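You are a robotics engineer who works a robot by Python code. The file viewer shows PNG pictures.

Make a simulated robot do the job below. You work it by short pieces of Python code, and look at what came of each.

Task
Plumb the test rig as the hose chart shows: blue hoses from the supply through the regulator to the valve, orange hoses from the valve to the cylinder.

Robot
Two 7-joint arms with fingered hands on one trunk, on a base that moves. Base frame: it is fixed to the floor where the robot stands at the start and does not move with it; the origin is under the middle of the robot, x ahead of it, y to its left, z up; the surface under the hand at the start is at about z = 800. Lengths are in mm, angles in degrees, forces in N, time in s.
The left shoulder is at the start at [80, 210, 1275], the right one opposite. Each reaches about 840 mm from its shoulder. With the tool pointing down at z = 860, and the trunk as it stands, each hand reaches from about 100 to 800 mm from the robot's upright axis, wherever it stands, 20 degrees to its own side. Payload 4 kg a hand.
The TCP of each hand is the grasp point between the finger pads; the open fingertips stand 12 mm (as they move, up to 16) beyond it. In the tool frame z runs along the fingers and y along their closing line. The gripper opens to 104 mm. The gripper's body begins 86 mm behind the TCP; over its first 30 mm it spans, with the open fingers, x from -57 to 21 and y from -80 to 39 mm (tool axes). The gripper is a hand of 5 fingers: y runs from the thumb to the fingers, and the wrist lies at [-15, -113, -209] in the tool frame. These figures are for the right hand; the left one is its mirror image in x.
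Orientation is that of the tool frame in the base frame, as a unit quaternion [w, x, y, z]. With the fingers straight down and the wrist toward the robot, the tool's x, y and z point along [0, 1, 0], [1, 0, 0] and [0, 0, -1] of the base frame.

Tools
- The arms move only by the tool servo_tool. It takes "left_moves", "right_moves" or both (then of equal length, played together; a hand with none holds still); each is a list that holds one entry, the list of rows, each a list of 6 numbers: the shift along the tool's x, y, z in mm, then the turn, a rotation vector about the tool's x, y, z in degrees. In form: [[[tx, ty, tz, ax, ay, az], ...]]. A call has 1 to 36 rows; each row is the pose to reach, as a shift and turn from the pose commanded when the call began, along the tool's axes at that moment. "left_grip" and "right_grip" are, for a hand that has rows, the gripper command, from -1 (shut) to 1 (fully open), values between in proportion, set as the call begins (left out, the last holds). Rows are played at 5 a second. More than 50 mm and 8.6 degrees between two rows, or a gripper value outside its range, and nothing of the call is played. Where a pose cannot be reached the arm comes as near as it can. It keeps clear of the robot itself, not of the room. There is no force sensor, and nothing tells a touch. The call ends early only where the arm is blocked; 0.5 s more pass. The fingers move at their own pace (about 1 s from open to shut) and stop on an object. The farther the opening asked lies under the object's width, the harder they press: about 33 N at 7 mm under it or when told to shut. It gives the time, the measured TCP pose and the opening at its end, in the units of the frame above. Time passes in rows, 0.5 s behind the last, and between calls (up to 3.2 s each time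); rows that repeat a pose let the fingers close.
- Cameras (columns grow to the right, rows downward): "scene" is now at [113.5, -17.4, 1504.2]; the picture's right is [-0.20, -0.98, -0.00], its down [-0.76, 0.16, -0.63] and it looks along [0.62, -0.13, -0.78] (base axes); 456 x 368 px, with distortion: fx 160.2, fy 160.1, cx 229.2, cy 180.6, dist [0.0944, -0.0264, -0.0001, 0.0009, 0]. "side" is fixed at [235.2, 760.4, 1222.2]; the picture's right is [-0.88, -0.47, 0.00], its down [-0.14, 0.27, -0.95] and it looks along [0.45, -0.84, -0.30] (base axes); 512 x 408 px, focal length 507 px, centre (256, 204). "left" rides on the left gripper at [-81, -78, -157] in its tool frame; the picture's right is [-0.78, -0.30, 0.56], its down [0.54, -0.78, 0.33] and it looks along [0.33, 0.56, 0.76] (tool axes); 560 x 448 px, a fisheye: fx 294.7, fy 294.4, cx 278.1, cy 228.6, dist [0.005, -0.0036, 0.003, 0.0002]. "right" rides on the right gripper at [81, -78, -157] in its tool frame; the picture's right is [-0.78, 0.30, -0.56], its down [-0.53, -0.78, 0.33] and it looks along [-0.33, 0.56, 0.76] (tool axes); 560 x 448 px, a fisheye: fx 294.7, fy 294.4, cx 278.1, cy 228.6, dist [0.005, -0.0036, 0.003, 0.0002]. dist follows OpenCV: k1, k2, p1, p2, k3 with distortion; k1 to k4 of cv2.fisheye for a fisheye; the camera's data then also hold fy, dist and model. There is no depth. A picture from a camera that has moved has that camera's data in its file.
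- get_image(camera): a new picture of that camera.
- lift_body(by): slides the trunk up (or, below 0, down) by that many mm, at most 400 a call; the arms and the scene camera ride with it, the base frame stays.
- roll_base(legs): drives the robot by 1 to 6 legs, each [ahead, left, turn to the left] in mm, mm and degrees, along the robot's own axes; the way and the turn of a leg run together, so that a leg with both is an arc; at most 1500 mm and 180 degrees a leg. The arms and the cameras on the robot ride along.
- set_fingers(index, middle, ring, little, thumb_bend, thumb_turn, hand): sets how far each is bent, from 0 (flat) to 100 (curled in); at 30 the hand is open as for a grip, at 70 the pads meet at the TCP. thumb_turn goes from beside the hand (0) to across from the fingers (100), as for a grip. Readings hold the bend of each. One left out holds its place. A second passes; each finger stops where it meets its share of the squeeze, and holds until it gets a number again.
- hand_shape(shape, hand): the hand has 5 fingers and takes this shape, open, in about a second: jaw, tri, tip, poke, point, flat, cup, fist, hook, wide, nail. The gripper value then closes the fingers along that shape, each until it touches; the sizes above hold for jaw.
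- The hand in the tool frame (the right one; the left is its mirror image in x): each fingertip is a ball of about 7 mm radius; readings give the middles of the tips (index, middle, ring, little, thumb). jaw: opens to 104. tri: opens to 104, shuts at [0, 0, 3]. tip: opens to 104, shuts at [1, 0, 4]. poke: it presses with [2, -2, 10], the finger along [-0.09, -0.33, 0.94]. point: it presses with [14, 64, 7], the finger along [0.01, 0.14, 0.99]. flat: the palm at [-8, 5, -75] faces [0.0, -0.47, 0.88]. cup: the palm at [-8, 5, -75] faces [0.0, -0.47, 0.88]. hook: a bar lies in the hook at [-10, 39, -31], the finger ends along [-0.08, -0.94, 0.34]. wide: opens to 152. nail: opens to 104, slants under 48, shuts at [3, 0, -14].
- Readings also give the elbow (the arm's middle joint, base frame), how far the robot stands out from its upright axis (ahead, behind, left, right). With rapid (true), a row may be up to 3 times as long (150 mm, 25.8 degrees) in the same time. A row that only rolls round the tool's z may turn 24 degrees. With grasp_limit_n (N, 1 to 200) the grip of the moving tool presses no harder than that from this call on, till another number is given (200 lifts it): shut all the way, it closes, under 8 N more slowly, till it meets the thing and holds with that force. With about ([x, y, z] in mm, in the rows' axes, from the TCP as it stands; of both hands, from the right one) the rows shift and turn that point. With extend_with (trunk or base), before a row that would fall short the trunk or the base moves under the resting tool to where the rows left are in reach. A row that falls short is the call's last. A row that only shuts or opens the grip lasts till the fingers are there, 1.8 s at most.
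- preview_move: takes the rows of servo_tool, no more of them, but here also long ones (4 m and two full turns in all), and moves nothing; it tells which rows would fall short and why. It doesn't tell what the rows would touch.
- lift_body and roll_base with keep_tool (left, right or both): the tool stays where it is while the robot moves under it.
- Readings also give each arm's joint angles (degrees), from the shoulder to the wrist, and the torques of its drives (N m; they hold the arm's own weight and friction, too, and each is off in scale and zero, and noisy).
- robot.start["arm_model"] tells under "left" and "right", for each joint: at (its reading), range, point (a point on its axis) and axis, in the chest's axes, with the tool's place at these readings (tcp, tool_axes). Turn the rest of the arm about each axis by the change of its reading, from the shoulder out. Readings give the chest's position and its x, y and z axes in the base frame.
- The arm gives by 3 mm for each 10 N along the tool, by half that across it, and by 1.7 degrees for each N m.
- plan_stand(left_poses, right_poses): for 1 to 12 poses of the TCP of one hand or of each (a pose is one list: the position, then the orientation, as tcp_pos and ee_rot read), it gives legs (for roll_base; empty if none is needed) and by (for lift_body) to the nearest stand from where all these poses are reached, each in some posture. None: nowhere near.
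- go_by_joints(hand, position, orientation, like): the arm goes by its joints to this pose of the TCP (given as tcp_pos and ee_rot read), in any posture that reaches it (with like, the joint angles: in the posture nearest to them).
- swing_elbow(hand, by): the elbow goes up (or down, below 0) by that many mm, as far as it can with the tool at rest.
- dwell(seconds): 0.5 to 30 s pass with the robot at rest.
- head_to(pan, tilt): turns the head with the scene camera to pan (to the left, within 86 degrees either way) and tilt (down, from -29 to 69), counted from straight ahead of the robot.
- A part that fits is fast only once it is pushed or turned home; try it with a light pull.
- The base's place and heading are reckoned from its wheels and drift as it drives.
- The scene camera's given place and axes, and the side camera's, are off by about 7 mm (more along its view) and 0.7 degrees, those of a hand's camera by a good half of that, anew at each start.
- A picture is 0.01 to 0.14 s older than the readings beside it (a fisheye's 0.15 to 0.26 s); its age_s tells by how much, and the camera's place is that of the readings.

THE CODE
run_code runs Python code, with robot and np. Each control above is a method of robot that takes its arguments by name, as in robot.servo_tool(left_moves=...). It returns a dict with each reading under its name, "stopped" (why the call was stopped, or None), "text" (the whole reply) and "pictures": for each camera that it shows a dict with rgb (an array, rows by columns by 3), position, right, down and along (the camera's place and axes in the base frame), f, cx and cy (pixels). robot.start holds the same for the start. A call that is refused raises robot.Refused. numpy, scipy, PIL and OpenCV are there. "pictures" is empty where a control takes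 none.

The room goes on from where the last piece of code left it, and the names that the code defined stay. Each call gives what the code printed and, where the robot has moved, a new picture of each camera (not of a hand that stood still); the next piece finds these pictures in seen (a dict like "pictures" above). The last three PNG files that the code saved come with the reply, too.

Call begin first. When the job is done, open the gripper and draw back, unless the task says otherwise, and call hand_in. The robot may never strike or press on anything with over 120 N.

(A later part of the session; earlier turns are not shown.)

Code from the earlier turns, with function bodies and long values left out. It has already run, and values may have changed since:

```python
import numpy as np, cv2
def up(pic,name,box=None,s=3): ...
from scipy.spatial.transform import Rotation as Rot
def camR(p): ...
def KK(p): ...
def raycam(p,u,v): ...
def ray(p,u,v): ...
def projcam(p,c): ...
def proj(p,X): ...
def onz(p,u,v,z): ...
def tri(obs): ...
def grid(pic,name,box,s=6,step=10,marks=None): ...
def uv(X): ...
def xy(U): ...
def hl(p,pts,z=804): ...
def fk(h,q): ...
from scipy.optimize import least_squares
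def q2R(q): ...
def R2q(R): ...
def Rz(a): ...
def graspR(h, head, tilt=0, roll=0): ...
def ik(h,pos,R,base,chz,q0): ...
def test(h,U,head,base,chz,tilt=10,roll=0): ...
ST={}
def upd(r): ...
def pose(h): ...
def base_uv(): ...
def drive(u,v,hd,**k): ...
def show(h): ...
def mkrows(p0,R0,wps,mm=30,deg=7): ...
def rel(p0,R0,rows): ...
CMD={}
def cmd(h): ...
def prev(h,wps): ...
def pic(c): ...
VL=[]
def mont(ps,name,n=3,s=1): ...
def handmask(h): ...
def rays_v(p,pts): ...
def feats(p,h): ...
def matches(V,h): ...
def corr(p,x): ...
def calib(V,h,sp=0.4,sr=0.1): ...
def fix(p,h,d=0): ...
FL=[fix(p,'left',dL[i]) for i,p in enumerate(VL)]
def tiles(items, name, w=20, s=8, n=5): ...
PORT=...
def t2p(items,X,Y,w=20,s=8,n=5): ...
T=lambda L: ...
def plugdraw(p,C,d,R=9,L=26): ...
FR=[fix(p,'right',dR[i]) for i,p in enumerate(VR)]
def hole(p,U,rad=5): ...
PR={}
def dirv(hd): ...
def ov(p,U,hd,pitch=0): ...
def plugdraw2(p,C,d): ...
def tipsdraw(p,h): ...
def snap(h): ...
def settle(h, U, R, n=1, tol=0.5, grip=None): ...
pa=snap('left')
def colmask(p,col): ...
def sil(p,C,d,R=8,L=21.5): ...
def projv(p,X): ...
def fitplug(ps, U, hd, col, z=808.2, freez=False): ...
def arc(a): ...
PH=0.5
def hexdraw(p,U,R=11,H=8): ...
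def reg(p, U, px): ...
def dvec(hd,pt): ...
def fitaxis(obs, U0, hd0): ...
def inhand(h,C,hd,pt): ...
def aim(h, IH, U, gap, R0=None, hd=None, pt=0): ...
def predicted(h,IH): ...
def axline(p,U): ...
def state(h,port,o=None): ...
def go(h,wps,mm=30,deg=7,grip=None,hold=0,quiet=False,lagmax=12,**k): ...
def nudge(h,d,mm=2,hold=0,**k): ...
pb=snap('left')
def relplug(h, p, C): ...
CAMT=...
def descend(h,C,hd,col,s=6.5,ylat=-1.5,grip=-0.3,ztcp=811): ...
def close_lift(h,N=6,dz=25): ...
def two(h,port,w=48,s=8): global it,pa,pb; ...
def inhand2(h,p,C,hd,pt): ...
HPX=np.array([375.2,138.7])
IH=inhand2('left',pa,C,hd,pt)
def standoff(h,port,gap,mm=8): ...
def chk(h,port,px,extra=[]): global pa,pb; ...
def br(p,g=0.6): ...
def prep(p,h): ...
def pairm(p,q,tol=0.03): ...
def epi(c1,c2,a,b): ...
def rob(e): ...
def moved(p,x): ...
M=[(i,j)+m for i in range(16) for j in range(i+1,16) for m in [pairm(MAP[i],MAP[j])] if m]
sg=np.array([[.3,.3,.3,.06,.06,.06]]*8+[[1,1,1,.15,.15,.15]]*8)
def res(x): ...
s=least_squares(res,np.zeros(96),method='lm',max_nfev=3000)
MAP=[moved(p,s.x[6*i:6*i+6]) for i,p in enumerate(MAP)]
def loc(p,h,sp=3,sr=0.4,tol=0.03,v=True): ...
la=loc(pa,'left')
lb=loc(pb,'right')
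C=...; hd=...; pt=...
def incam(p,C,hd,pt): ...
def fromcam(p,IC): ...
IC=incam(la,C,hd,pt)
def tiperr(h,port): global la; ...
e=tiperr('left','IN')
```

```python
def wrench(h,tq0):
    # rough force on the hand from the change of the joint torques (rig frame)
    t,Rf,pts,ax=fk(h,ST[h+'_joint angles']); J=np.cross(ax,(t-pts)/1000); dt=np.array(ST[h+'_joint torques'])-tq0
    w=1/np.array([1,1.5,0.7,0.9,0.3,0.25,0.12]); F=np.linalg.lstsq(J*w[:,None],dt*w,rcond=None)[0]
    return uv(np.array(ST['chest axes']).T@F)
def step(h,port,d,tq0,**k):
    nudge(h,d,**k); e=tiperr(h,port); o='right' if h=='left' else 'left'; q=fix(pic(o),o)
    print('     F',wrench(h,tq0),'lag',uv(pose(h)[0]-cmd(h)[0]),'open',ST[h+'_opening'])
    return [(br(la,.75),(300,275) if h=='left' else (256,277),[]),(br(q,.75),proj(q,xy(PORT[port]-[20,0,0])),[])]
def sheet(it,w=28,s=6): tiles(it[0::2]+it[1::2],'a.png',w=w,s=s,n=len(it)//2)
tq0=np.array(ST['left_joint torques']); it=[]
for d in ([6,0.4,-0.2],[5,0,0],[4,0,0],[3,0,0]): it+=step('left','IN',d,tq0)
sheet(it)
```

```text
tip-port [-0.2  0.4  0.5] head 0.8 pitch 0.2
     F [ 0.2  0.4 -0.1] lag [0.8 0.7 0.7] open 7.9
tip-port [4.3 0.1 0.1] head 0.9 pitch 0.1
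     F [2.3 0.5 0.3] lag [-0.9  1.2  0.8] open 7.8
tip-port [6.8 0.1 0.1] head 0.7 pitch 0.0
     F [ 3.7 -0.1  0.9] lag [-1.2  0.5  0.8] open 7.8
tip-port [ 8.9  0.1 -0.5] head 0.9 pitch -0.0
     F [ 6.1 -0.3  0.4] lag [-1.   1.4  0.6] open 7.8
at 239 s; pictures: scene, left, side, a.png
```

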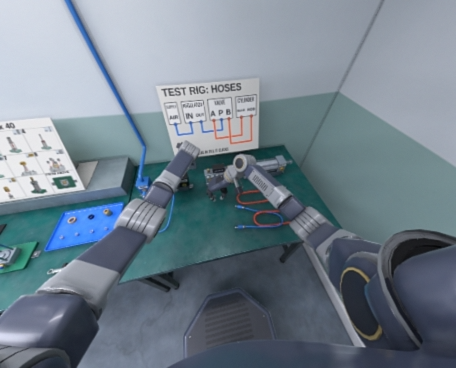

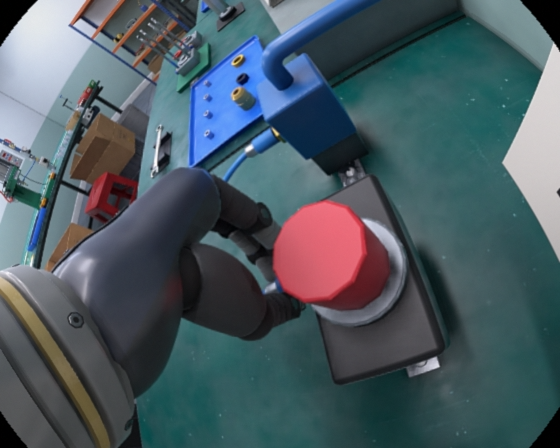

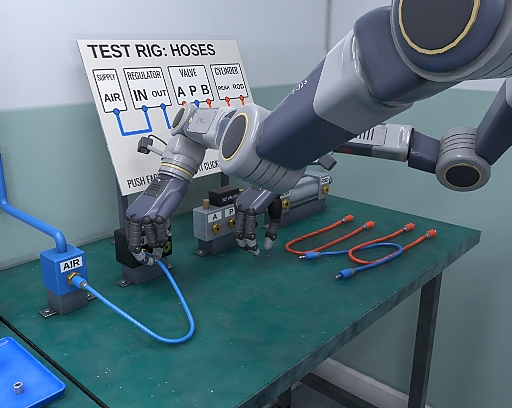

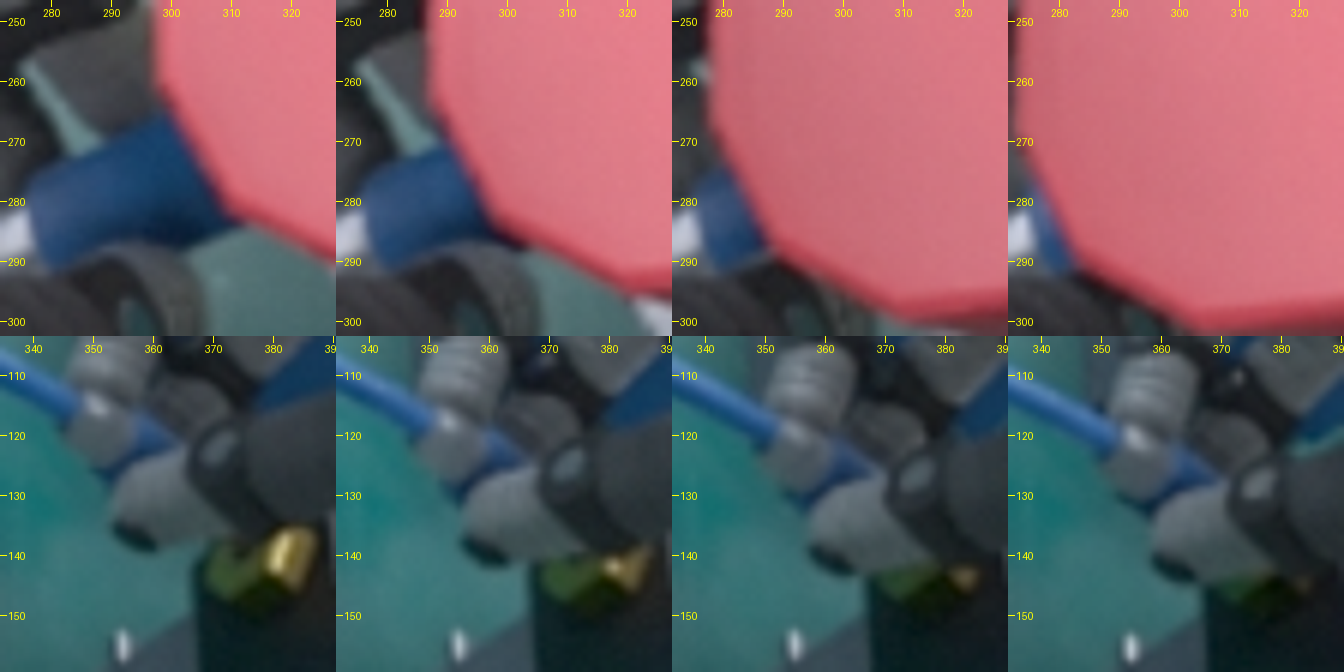

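```python
def tcpmap(h,p=None):
    # TCP in the map frame, from a located picture
    p=p or loc(snap(h),h,v=False); Rt=camR(p)@RCT[h].T
    return uv(p['position']-Rt@CAMT[h]),p
RCT={}
for h_ in ('left','right'):
    M_=np.array([[-0.78,-0.30,0.56],[0.54,-0.78,0.33],[0.33,0.56,0.76]]).T
    V_=VL if h_=='left' else None
    Rs=[pose(h_)[1].T@camR(snap(h_))]
    RCT[h_]=Rs[0]
RCT['left']=Rot.from_matrix([p['tcp'][1].T@camR(fix(p,'left')) for p in VL]).mean().as_matrix()
def regrip(h,port,gap=5.5,s=7,N=22):
    sg=1 if h=='left' else -1
    nudge(h,[-3,0,0]); nudge(h,[0,0,0],hold=3,grip=-0.5)
    want=PORT[port]+np.array([-gap-11-s,2*sg,2.5]); t,p=tcpmap(h); R=graspR(h,PH)
    go(h,[(uv(cmd(h)[0])+want-t,R)],mm=4,deg=4,quiet=True); t,p=tcpmap(h); print('regrip err',t-want)
    if np.abs(t-want).max()>1.3: nudge(h,(want-t)*0.8); t,p=tcpmap(h); print('regrip err',t-want)
    nudge(h,[0,0,0],hold=5,grip=-1,grasp_limit_n=N); upd(robot.dwell(seconds=0.5)); print([ST[h+'_fingertips'][i] for i in (0,1,4)],ST[h+'_opening'])
    return p
def push(h,port,steps=(8,4,3,3,2,2,2,2,2),Fmax=42):
    tq0=np.array(ST[h+'_joint torques']); o='right' if h=='left' else 'left'; it=[]; last=None
    for d in steps:
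        nudge(h,[d,0,0.1*d],mm=3); t,p=tcpmap(h); F=wrench(h,tq0); q=fix(pic(o),o)
        print('d',d,'tcp-port',t-PORT[port],'F',F,'lag',uv(pose(h)[0]-cmd(h)[0]),[ST[h+'_fingertips'][i] for i in (0,1,4)])
        it+=[(br(p,.75),(290,280) if h=='left' else (266,282),[]),(br(q,.75),proj(q,xy(PORT[port]-[20,0,0])),[])]
        if last is not None and (F[0]<last-1.5 and last>14): print('force dropped'); break
        if F[0]>Fmax or ST[h+'_opening']<3: print('limit'); break
        last=F[0]
    sheet(it[-10:],w=26,s=6); return tq0
regrip('left','IN'); tq0=push('left','IN')
```

```text
regrip err [-0.7 -0.2  0.5]
[[-10.9, 10.1, 5.2], [6.8, 10.1, 4.2], [-0.2, -12.9, 2.6]] 4.1
d 8 tcp-port [-22.6   2.4   2.2] F [ 9.  -0.1 -0.1] lag [-5.2 -0.4 -1.5] [[-10.9, 10.1, 5.2], [11.4, 10.4, 3.8], [1.1, -13.1, 2.5]]
d 4 tcp-port [-15.7   2.    2.2] F [10.2  1.6  0.7] lag [-6.  -0.9 -0.1] [[-5.2, 10.3, 4.7], [10.6, 10.6, 2.8], [2.3, -13.1, 2.6]]
d 3 tcp-port [-16.1   2.    2.8] F [11.   2.2  0.1] lag [-6.9  0.  -1. ] [[-5.8, 10.1, 4.1], [7.4, 9.4, 3.6], [1.1, -13.3, 3.6]]
d 3 tcp-port [-15.1   2.5   2.6] F [16.   1.   0.8] lag [-8.5  0.1 -0.9] [[-5.8, 10.1, 4.1], [7.9, 9.0, 3.3], [3.8, -12.5, 2.8]]
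d 2 tcp-port [-12.7   2.6   2.3] F [15.9  1.1 -0.1] lag [-8.2  0.1 -1.8] [[-4.9, 9.2, 3.7], [7.3, 10.7, 4.2], [5.6, -13.0, 3.1]]
d 2 tcp-port [-12.    2.7   2.4] F [16.4  0.4  2.2] lag [-9.6  0.1 -2. ] [[-4.9, 9.2, 3.7], [7.3, 10.7, 4.2], [5.6, -13.0, 3.1]]
d 2 tcp-port [-9.8  3.3  1.1] F [18.5  0.5  1.9] lag [-8.4  0.1 -2.5] [[-4.9, 9.2, 3.7], [7.3, 10.7, 4.2], [6.8, -13.2, 2.0]]
d 2 tcp-port [-9.2  2.7  2. ] F [19.6  1.1  1.2] lag [-11.2   0.4  -2. ] [[-4.9, 9.2, 3.7], [6.5, 9.9, 3.2], [8.1, -12.7, 2.2]]
d 2 tcp-port [-8.5  3.2  1.1] F [22.5  1.1  2. ] lag [-11.    0.4  -3.2] [[-4.9, 9.2, 3.7], [6.7, 10.4, 4.4], [9.2, -13.4, 2.7]]
at 258 s; pictures: scene, left, side, a.png
```

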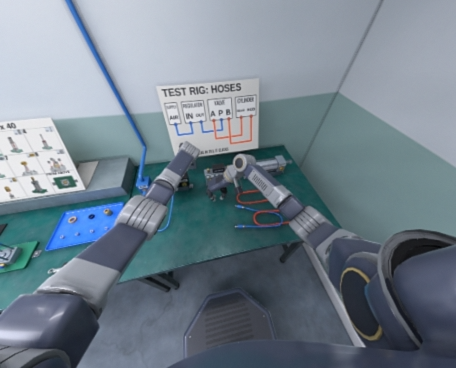

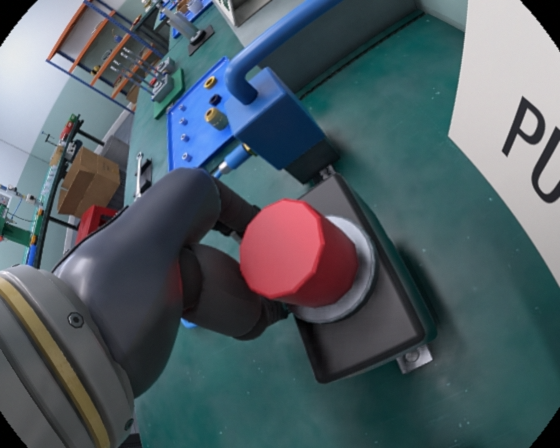

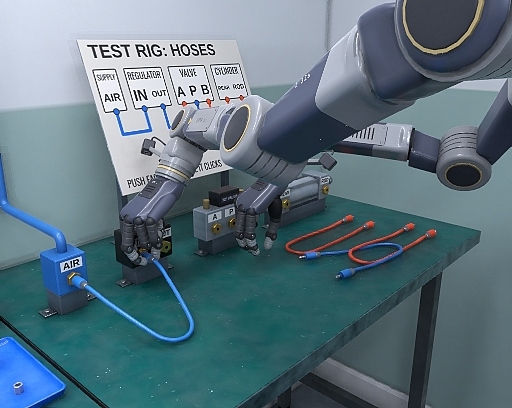

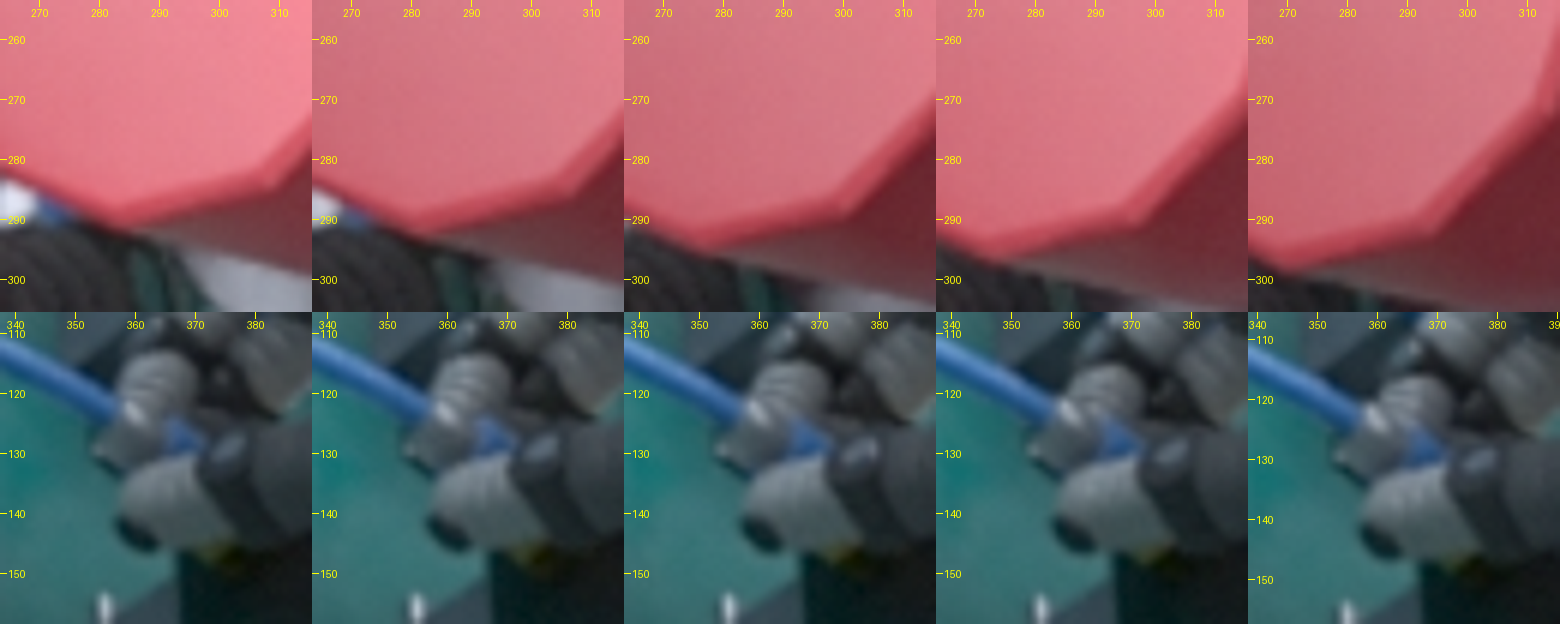

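```python
def release_look(h,port,back=56):
    sg=1 if h=='left' else -1
    lag=uv(pose(h)[0]-cmd(h)[0]); nudge(h,[lag[0]-4,0,lag[2]*0.7],mm=4)
    nudge(h,[0,0,0],hold=3,grip=-0.45)
    t,p=tcpmap(h); go(h,[(uv(cmd(h)[0])+PORT[port]+[-back,2*sg,4]-t,graspR(h,PH))],mm=8,quiet=True)
    p=loc(snap(h),h); Cin=PORT[port]-11*dirv(PH)
    tiles([(p,proj(p,xy(Cin)),ov(p,Cin,PH)+hexdraw(p,PORT[port])),(p,proj(p,xy(Cin)),[])],'a.png',w=36,s=9,n=2); return p
p=release_look('left','IN',62)
```

```text
loc left: inliers 317/415 shift [ 0.1 -0.9  0.8] rot [0.06, 0.06, -0.02] sd [0.3 0.2 0.2]
at 264 s; pictures: scene, left, side, a.png
```

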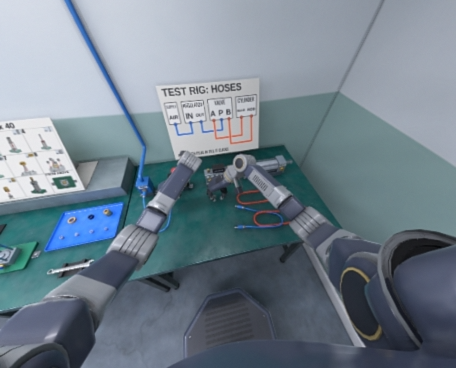

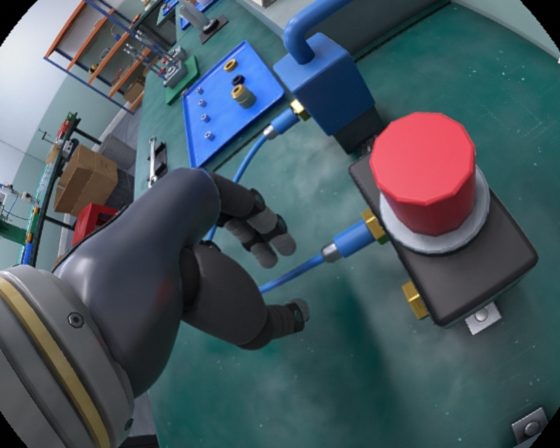

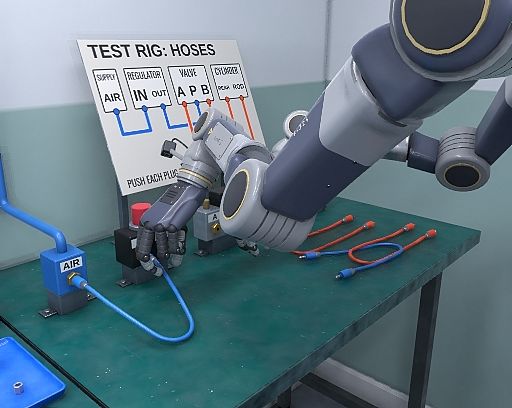

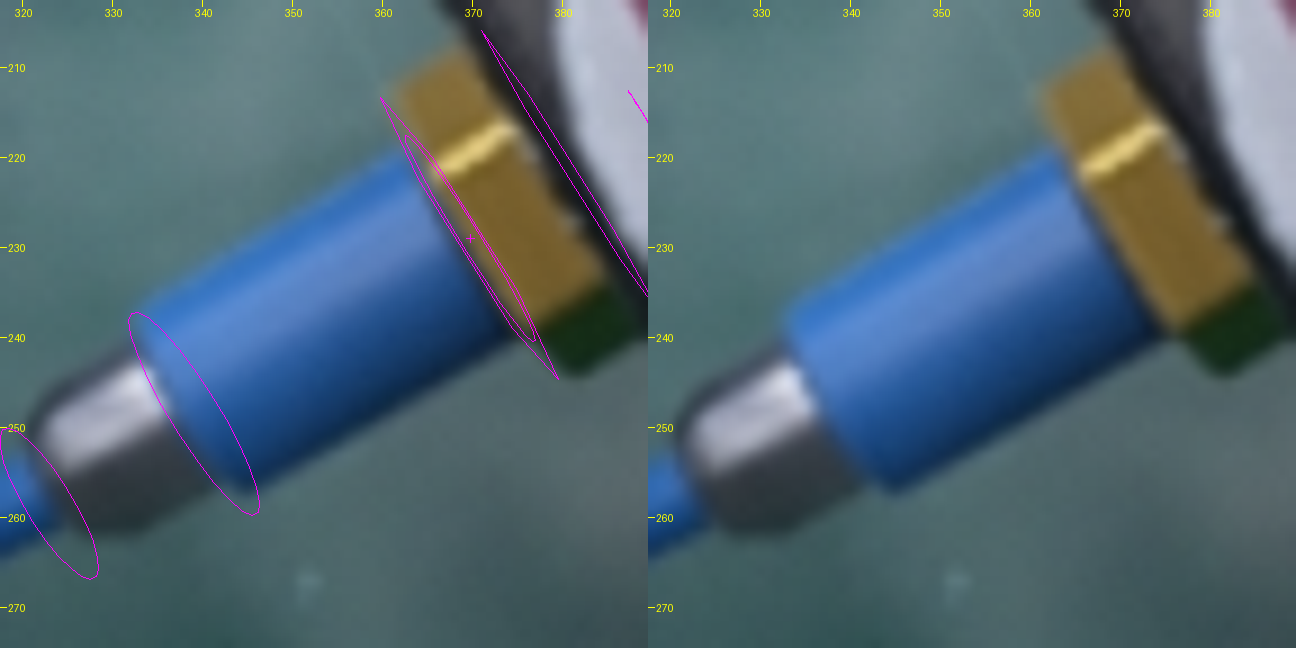

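```python
h='left'
go(h,[([680,326,915],graspR(h,PH)),([700,456,915],graspR(h,PH)),(PORT['AIR']+[-24,2,20],graspR(h,PH))],mm=20,quiet=True)
go(h,[(PORT['AIR']+[-17,2,2.5],graspR(h,PH))],mm=6)
go('right',[([650,255,842],graspR('right',170,0,0))],mm=20)
regrip(h,'AIR',gap=1.5); tq0=push(h,'AIR',steps=(8,4,3,3,2),Fmax=26)
```

```text
left uv [722.2 457.5 863.2] head 0.8 pitch -0.1 roll -0.2 open 30.3 q [ -1.  50.  -7.  43. -32. -96.  93.] elbow [ 412.  376. 1036.]
   lag [-1.6  1.7  0.9] [-0.2  0.1  0.3]
right uv [649.  256.6 844.3] head 170.0 pitch 0.2 roll -0.2 open 17.9 q [ -1.  50. -50.  52.  63. -63. -48.] elbow [ 412.  -53. 1043.]
   lag [-1.   1.6  2.3] [-0.1  0.2  0. ]
regrip err [-0.6 -0.4  0. ]
[[-10.5, 9.1, 4.7], [9.7, 9.7, 3.9], [-0.3, -12.6, 2.7]] 4.8
d 8 tcp-port [-18.1   3.3   1.4] F [11.6 -1.  -0. ] lag [-5.9 -1.1 -0.5] [[-9.0, 9.9, 3.8], [9.7, 9.7, 3.9], [2.3, -12.0, 2.9]]
d 4 tcp-port [-14.8  -0.9   3.8] F [15.6  0.4  1.1] lag [-7.5  1.  -1.7] [[-9.0, 8.9, 5.0], [9.1, 8.9, 4.1], [1.8, -12.8, 2.9]]
d 3 tcp-port [-14.1   2.6   0.9] F [19.2 -0.4  1.9] lag [-9.9 -0.1 -1.2] [[-7.5, 10.1, 3.9], [8.6, 8.9, 3.2], [4.6, -12.8, 3.4]]
d 3 tcp-port [-13.2   2.1   1.6] F [23.8  0.9  1.3] lag [-11.6   1.   -2.6] [[-8.8, 8.6, 4.0], [8.5, 8.5, 3.7], [4.6, -12.8, 3.4]]
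d 2 tcp-port [-14.5   2.3   1.2] F [26.2 -0.6  1.5] lag [-13.2   0.9  -2.9] [[-8.8, 8.6, 4.0], [8.4, 10.5, 4.0], [5.2, -13.9, 2.9]]
limit
at 283 s; pictures: scene, right, left, side, a.png
```

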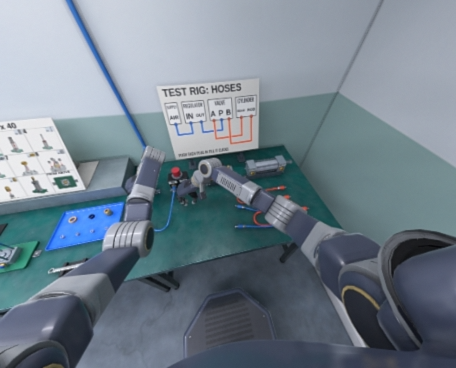

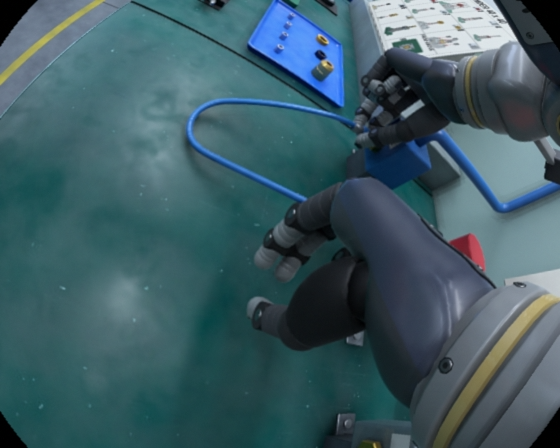

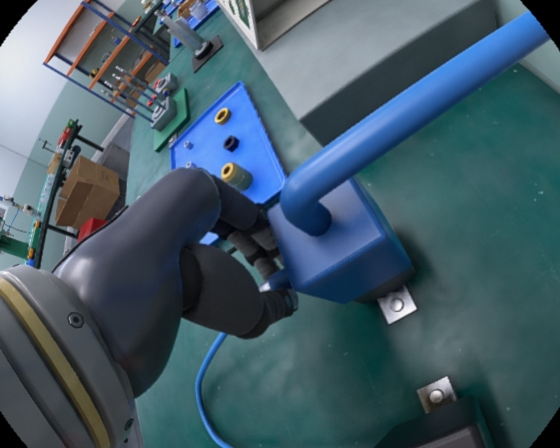

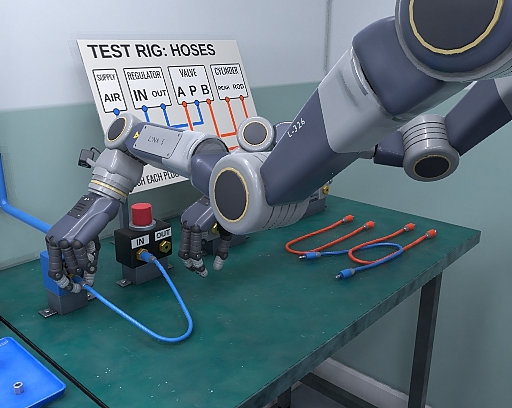

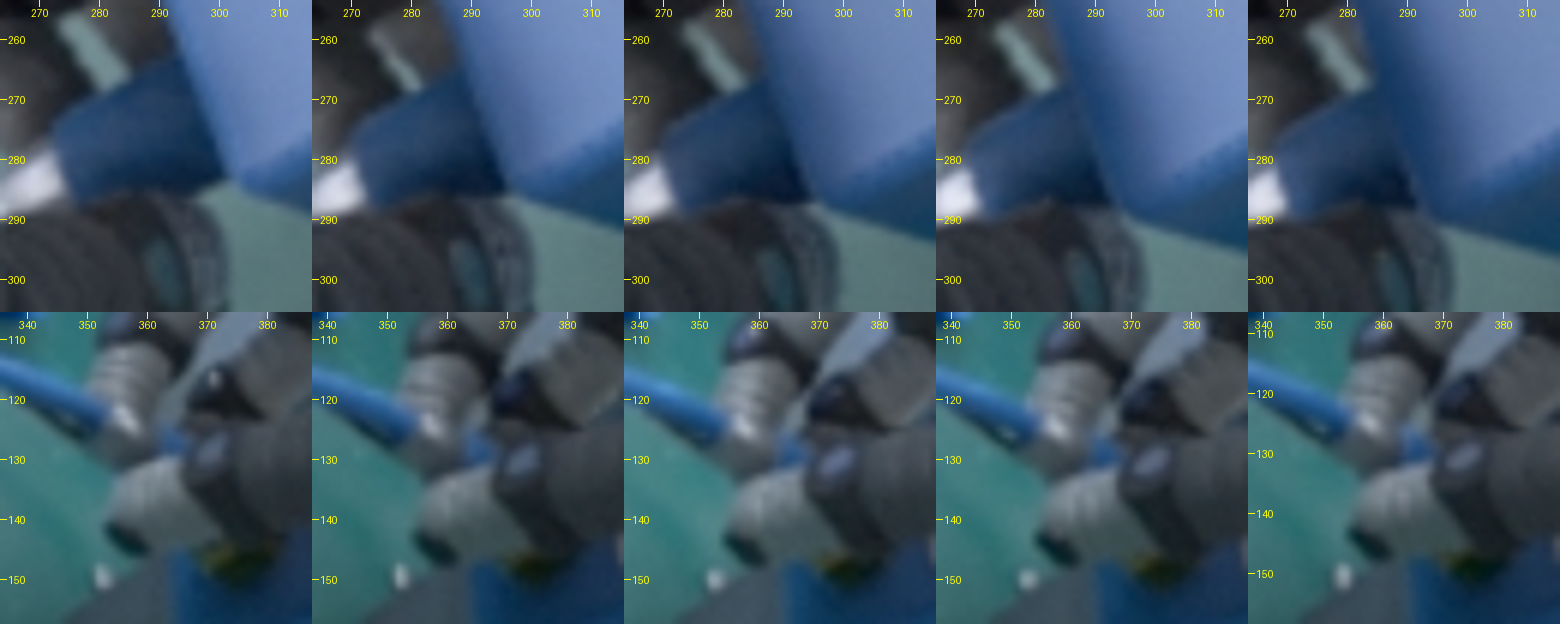

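```python
p=release_look('left','AIR',62)
```

```text
loc left: inliers 297/377 shift [-0.6  0.2 -0.1] rot [-0.03, -0.11, -0.1] sd [0.3 0.3 0.4]
at 289 s; pictures: scene, left, side, a.png
```

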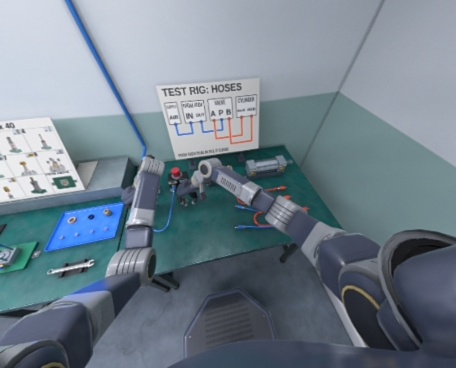

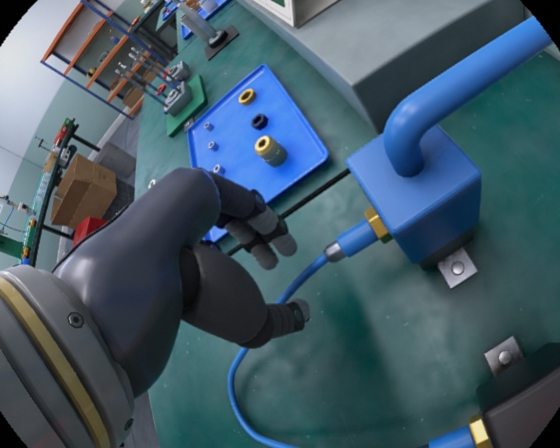

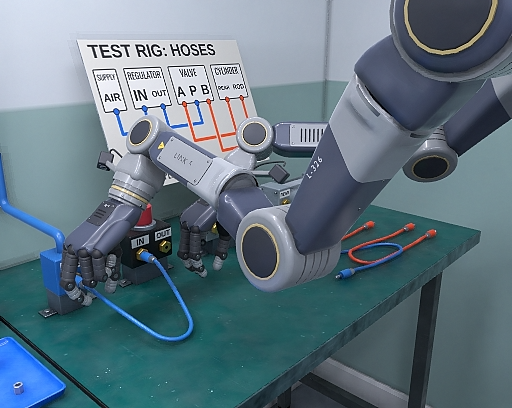

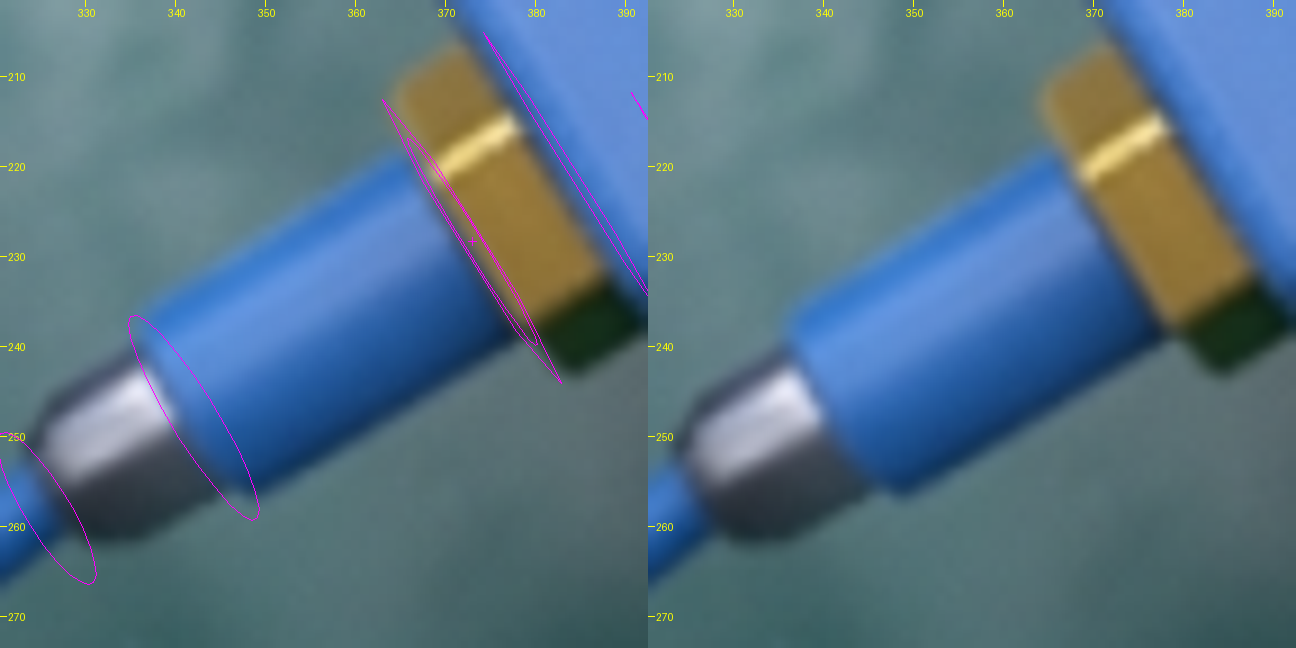

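```python
go('right',[([640,240,920],graspR('right',165,0,0)),([580,40,930],graspR('right',80,0,0))])
go('left',[([678,456,915],graspR('left',0)),([600,480,940],graspR('left',-90))])
pr=loc(snap('right'),'right'); PRb=pr
for base,chz in [((180,300,0),1245),((180,420,0),1245),((180,400,10),1245)]:
    print(base)
    for v in [99,273]: test('right',[760,v,862],0,base,chz,tilt=0)
    test('right',[595,28,812],65,base,chz,tilt=0);test('right',[500,50,812],85,base,chz,tilt=0)
    for v in [99,273]: test('left',[650,v+199,842],-170,base,chz,tilt=0)
print(ST['chest position'],ST['stands out'])
```

```text
right uv [578.   39.3 932.9] head 80.1 pitch 0.3 roll -0.1 open 17.9 q [ 28.  22. -54. 112.  -4. -95.  37.] elbow [ 272. -105.  961.]
   lag [-2.  -0.7  2.9] [ 0.3 -0.1  0.1]
left uv [599.3 479.9 941.1] head -89.7 pitch 0.2 roll 0.4 open 27.0 q [ 27.  20.  -6. 107.  14. -91. -15.] elbow [263. 422. 956.]
   lag [-0.7 -0.1  1.1] [-0.3 -0.4  0.3]
  loc right: inliers 1030/1195 shift [ 1.2 -1.3 -1.3] rot [-0.03, 0.03, 0.03] sd [0.1 0.1 0.1]
(180, 300, 0)
right [760, 99, 862] 0 q [-25.  48.  26.  49. -56. -97.  92.] err 0.0 margin 18 elbow [ 448.  189. 1032.]
right [760, 273, 862] 0 q [-31.  68.  -8.  10. -24. -98. 123.] err 0.0 margin 8 elbow [ 494.  227. 1115.]
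right [595, 28, 812] 65 q [ 41. -10. -29. 108. -13. -63.  13.] err 0.0 margin 39 elbow [201. 130. 953.]
right [500, 50, 812] 85 q [ 39. -31. -11. 121.  12. -58. -29.] err 0.0 margin 26 elbow [126. 194. 997.]
left [650, 298, 842] -170 q [  6.  28. -30.  78.  44. -80. -55.] err 0.0 margin 35 elbow [382. 535. 972.]
left [650, 472, 842] -170 q [ 43.  31. -48.  79.  58. -89. -72.] err 0.0 margin 26 elbow [354. 619. 981.]
(180, 420, 0)
right [760, 99, 862] 0 q [ -8.  44.  15.  54. -47. -93.  82.] err 0.0 margin 22 elbow [ 451.  241. 1015.]
right [760, 273, 862] 0 q [-30.  52.  26.  43. -56. -98.  99.] err 0.0 margin 17 elbow [ 451.  329. 1046.]
right [595, 28, 812] 65 q [ 46.  -0. -13. 101.   6. -64.  -9.] err 0.0 margin 46 elbow [243. 223. 946.]
right [500, 50, 812] 85 q [ 45. -13.   6. 111.  28. -73. -48.] err 0.0 margin 36 elbow [201. 274. 957.]
left [650, 298, 842] -170 q [-15.  36. -26.  65.  40. -70. -44.] err 0.0 margin 45 elbow [417. 599. 991.]
left [650, 472, 842] -170 q [ 17.  26. -34.  80.  47. -84. -61.] err 0.0 margin 31 elbow [370. 676. 969.]
(180, 400, 10)
right [760, 99, 862] 0 q [ -6.  38.  27.  66. -53. -93.  77.] err 0.0 margin 22 elbow [458. 263. 999.]
right [760, 273, 862] 0 q [-32.  49.  46.  55. -70. -96.  93.] err 0.0 margin 19 elbow [ 447.  365. 1039.]
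right [595, 28, 812] 65 q [ 48.  -6.  -0. 106.   8. -64. -14.] err 0.0 margin 41 elbow [254. 240. 949.]
right [500, 50, 812] 85 q [ 45. -19.  20. 114.  34. -72. -51.] err 0.0 margin 33 elbow [204. 279. 968.]
left [650, 298, 842] -170 q [-23.  42. -28.  56.  45. -68. -49.] err 0.0 margin 47 elbow [ 406.  590. 1010.]
left [650, 472, 842] -170 q [  8.  34. -38.  71.  53. -81. -63.] err 0.0 margin 34 elbow [367. 683. 989.]
[152.8, 133.0, 1244.8] [546.0, 270.0, 374.0, 336.0]
at 296 s; pictures: scene, right, left, side
```

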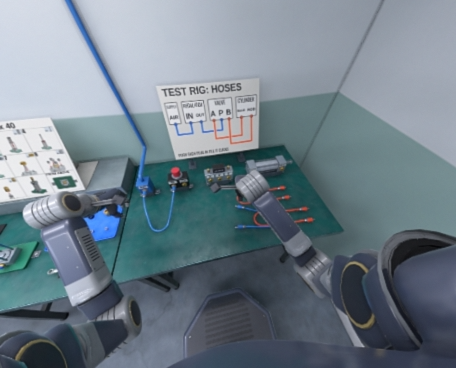

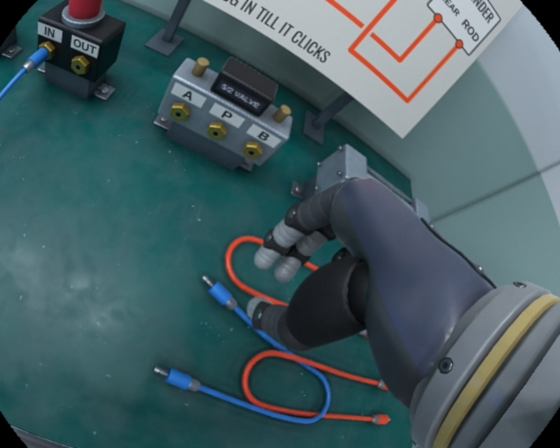

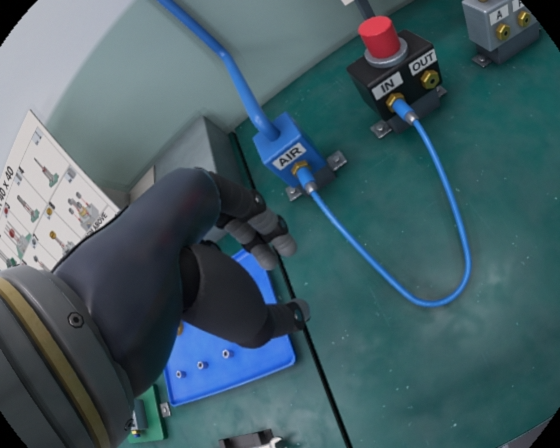

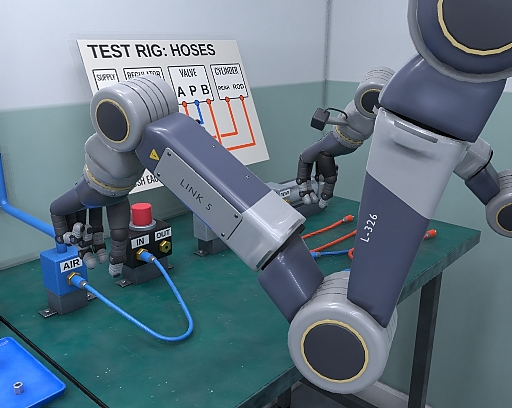

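```python
upd(robot.head_to(pan=15,tilt=62)); s1=pic('scene')
upd(robot.head_to(pan=80,tilt=45)); s2=pic('scene')
upd(robot.head_to(pan=-10,tilt=52))
marks=[proj(s1,xy([u,v,0])) for u in (400,450,500) for v in (300,400,500,600)]
grid(s1,'a.png',(100,130,400,368),4,20,marks); up(s2,'b.png',None,2)
print(proj(s2,[235,760,1222]))
```

```text
[161.3 128.1]
at 301 s; pictures: scene, side, a.png, b.png
```

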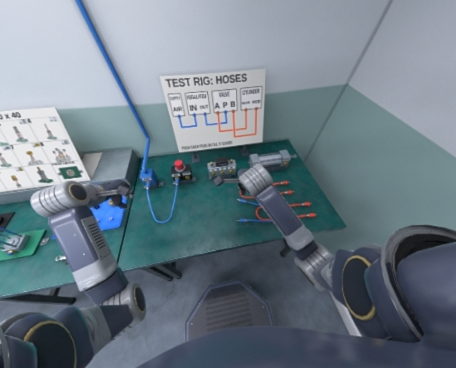

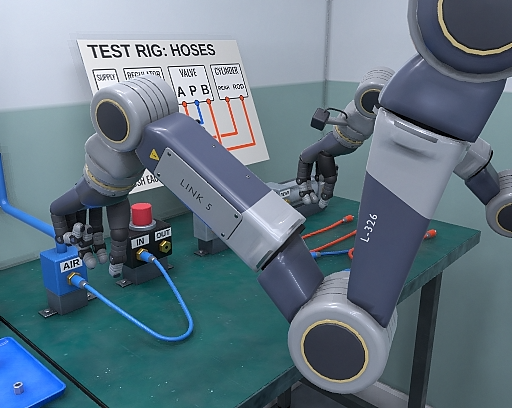

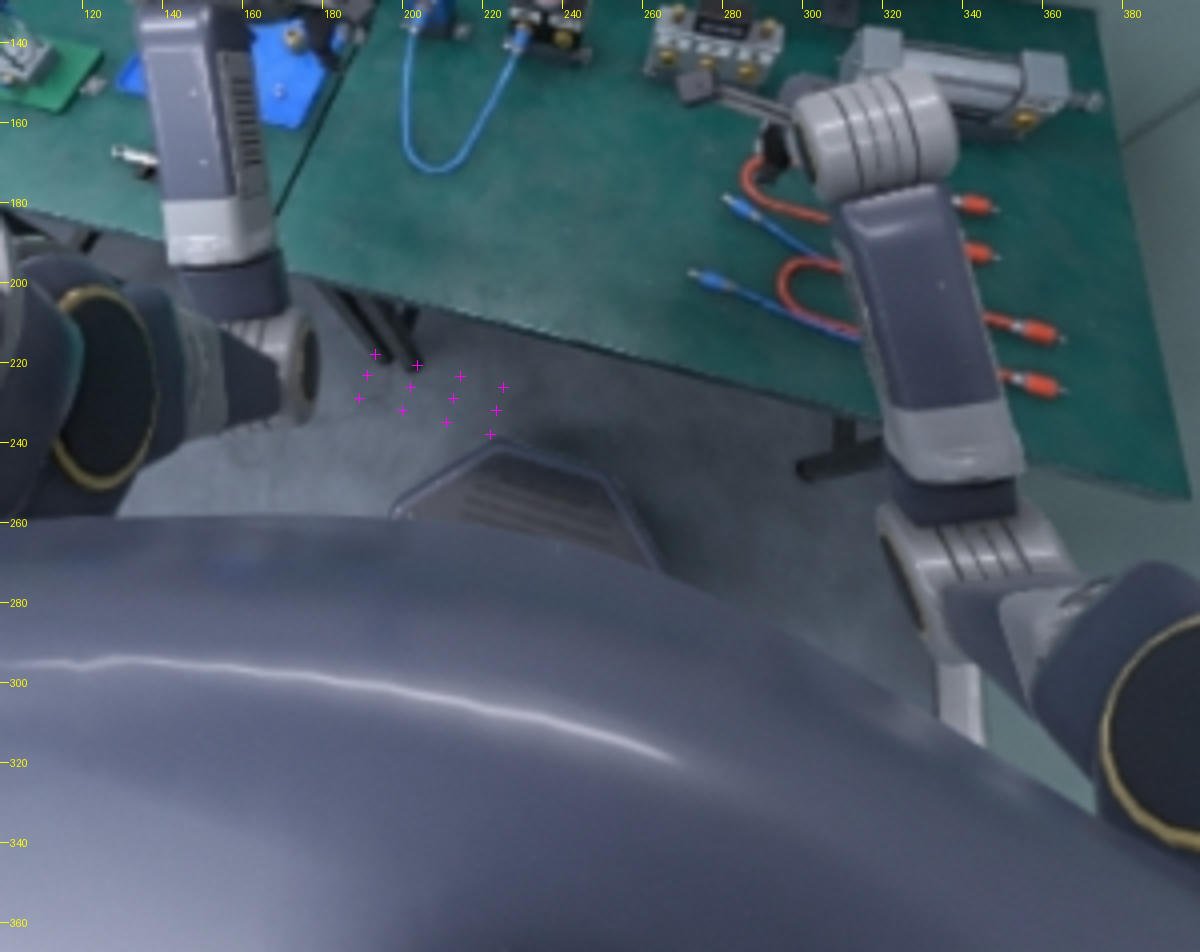

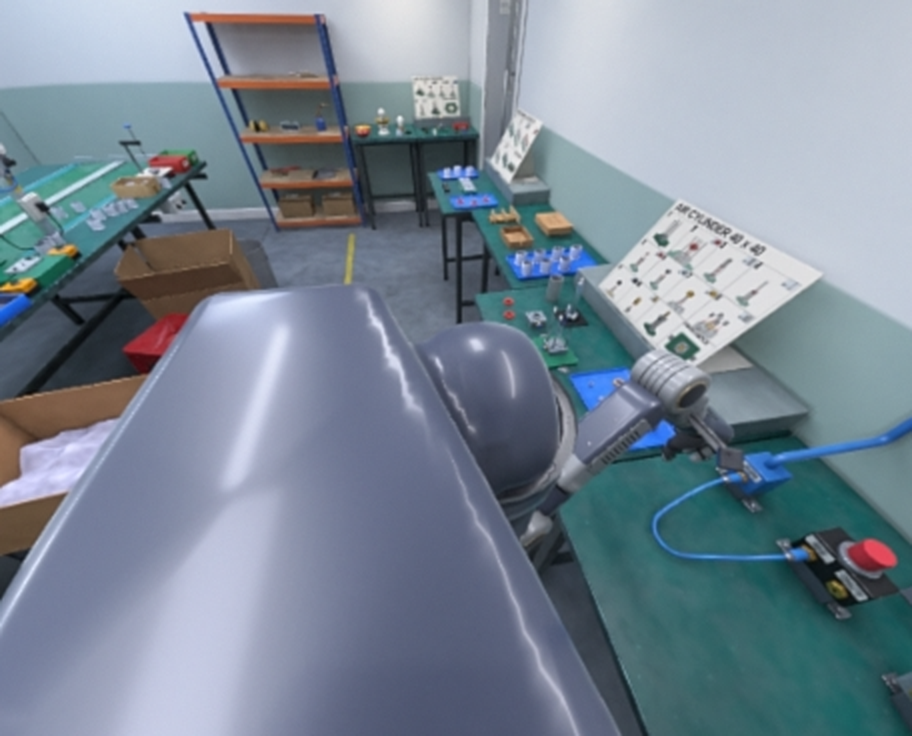

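```python
go('left',[([540,400,970],graspR('left',-90))])
go('right',[([540,-100,940],graspR('right',75))])
r=drive(168,410,0); CMD.clear(); show('left'); show('right')
p=snap('right'); q=loc(p,'right',sp=10,sr=1,tol=0.06); p2=snap('left'); q2=loc(p2,'left',sp=10,sr=1,tol=0.06)
```

```text
left uv [538.7 396.4 972.3] head -89.7 pitch 0.1 roll 0.3 open 27.0 q [  19.   12.  -12.  125.    6. -100.   -3.] elbow [234. 397. 947.]
   lag [-1.3 -3.6  2.3] [-0.2 -0.3  0.3]
right uv [538.9 -99.9 941.5] head 75.0 pitch -0.1 roll -0.1 open 17.9 q [ 53.  10. -46. 122.   2. -92.  10.] elbow [202. -81. 949.]
   lag [-1.1  0.1  1.5] [-0.1  0.1  0. ]
base [164.  407.3  -0.3]
left uv [592.6 636.1 971.7] head -89.7 pitch 0.1 roll 0.2 open 27.0 q [  19.   12.  -12.  125.    7. -100.   -3.] elbow [286. 636. 947.]
right uv [591.  139.1 941.1] head 75.0 pitch -0.0 roll -0.2 open 17.9 q [ 53.  10. -46. 122.   2. -92.  10.] elbow [257. 157. 949.]
  loc right: inliers 1005/1191 shift [ 0.4 -3.5 -1.6] rot [0.16, -0.05, 0.01] sd [0.1 0.1 0.1]
  loc left: inliers 96/232 shift [ 1.5 -3.6  0.8] rot [0.07, 0.3, 0.41] sd [0.4 0.2 0.2]
at 307 s; pictures: scene, right, left, side
```

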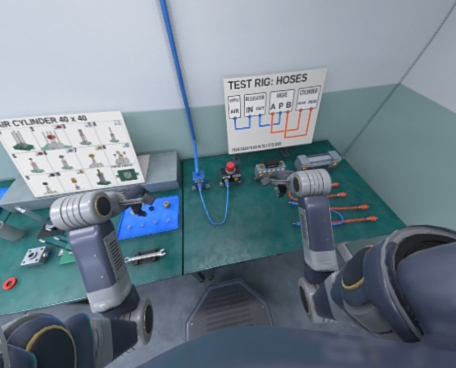

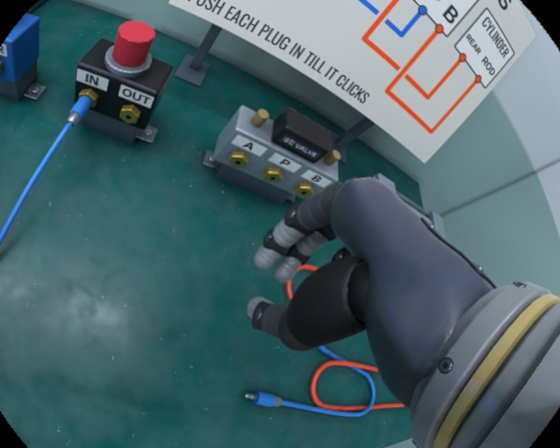

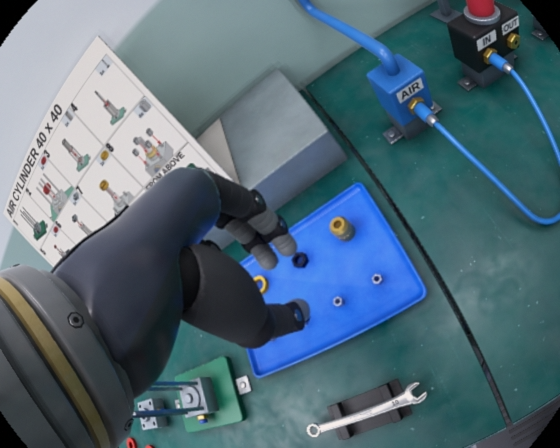

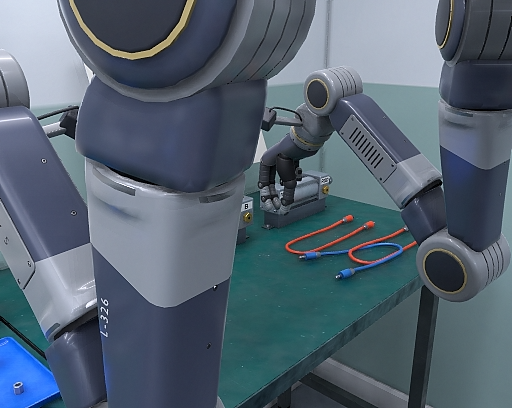

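```python
Cc,hc=fitplug([PRb],uv(onz(PRb,220,293,808)),60,'blue'); Cd,hd_=fitplug([PRb],uv(onz(PRb,179,379,808)),85,'blue'); print(Cc,hc,Cd,hd_)
OFF={'left':np.array([1.5,-3.6,0]),'right':np.array([0.4,-3.5,0])}   # map = reading + OFF
def lsnap(h,v=False):
    p=snap(h); p['position']=p['position']+xy(OFF[h]); return loc(p,h,v=v)
def descend(h,C,hd,col,s=6.5,ylat=-1.5,grip=-0.3,ztcp=811,zp=808.2):
    sg=-1 if h=='left' else 1; want=np.array([sg*s,ylat,0]); R=graspR(h,hd)
    U=np.array(C,float)-uv(R@want)-OFF[h]; U[2]=828
    go(h,[(U+[0,0,35],R)],mm=25,grip=grip,quiet=True); go(h,[(U,R)],mm=12,quiet=True)
    p=lsnap(h,True); C,h2=fitplug([p],C,hd,col,z=zp); e=relplug(h,p,C)-want; print('above',C,h2,'err',e); e[2]=0
    if abs(h2-hd)<15: hd=h2
    R=graspR(h,hd); U=uv(cmd(h)[0]+R@e); U[2]=826
    go(h,[(U,R),([U[0],U[1],ztcp],R)],mm=5,quiet=True)
    p=lsnap(h); C,h2=fitplug([p],C,hd,col,z=zp); print('down',C,h2,'in tool',relplug(h,p,C)); show(h)
    tiles([(p,(290,280) if h=='left' else (266,282),ov(p,C,h2)+tipsdraw2(p,h))],'a.png',w=50,s=7)
    return C,hd,p
def tipsdraw2(p,h):
    Rt=camR(p)@RCT[h].T; t=p['position']-Rt@CAMT[h]; out=[]
    for i in (0,1,4):
        X=t+Rt@np.array(ST[h+'_fingertips'][i]); d=X-p['position']; d/=np.linalg.norm(d); a=np.cross(d,[0.1,0.2,1]); a/=np.linalg.norm(a); b=np.cross(d,a)
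        out.append(np.array([proj(p,X+7*(np.cos(s)*a+np.sin(s)*b)) for s in np.linspace(0,2*np.pi,25)]))
    return out
tiles([(PRb,(240,290),ov(PRb,Cc,hc))],'b.png',w=60,s=5)
print('orange loop',uv(onz(PRb,228,262,804)),uv(onz(PRb,240,285,804)),uv(onz(PRb,247,239,804)))
```

```text
[598.2  27.7 808.2] 64.62683463537374 [501.4  49.1 808.2] 81.43221165770021
orange loop [636.1  25.2 804. ] [615.7   4.8 804. ] [672.3   9.4 804. ]
at 307 s; pictures: b.png
```

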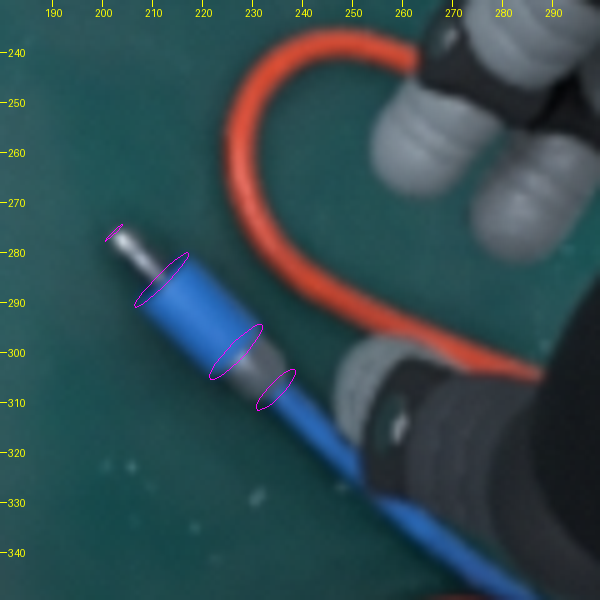

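```python
Cc,hc,p0=descend('right',Cc,hc,'blue',s=6.5,ylat=2.0,grip=-0.5)
```

```text
loc right: inliers 226/306 shift [ 0.7  0.4 -1.1] rot [0.06, 0.21, -0.07] sd [0.1 0.2 0.1]
above [598.2  28.  808.2] 63.333057226629414 err [-1.9 -0.3 17.4]
down [598.6  27.6 808.2] 63.318391496466276 in tool [6.1 1.8 3. ]
right uv [591.9  25.7 810.8] head 63.5 pitch -0.0 roll 0.1 open 24.8 q [ 63.   1. -34. 100.   2. -64.  -2.] elbow [230. 204. 944.]
at 313 s; pictures: scene, right, side, a.png
```

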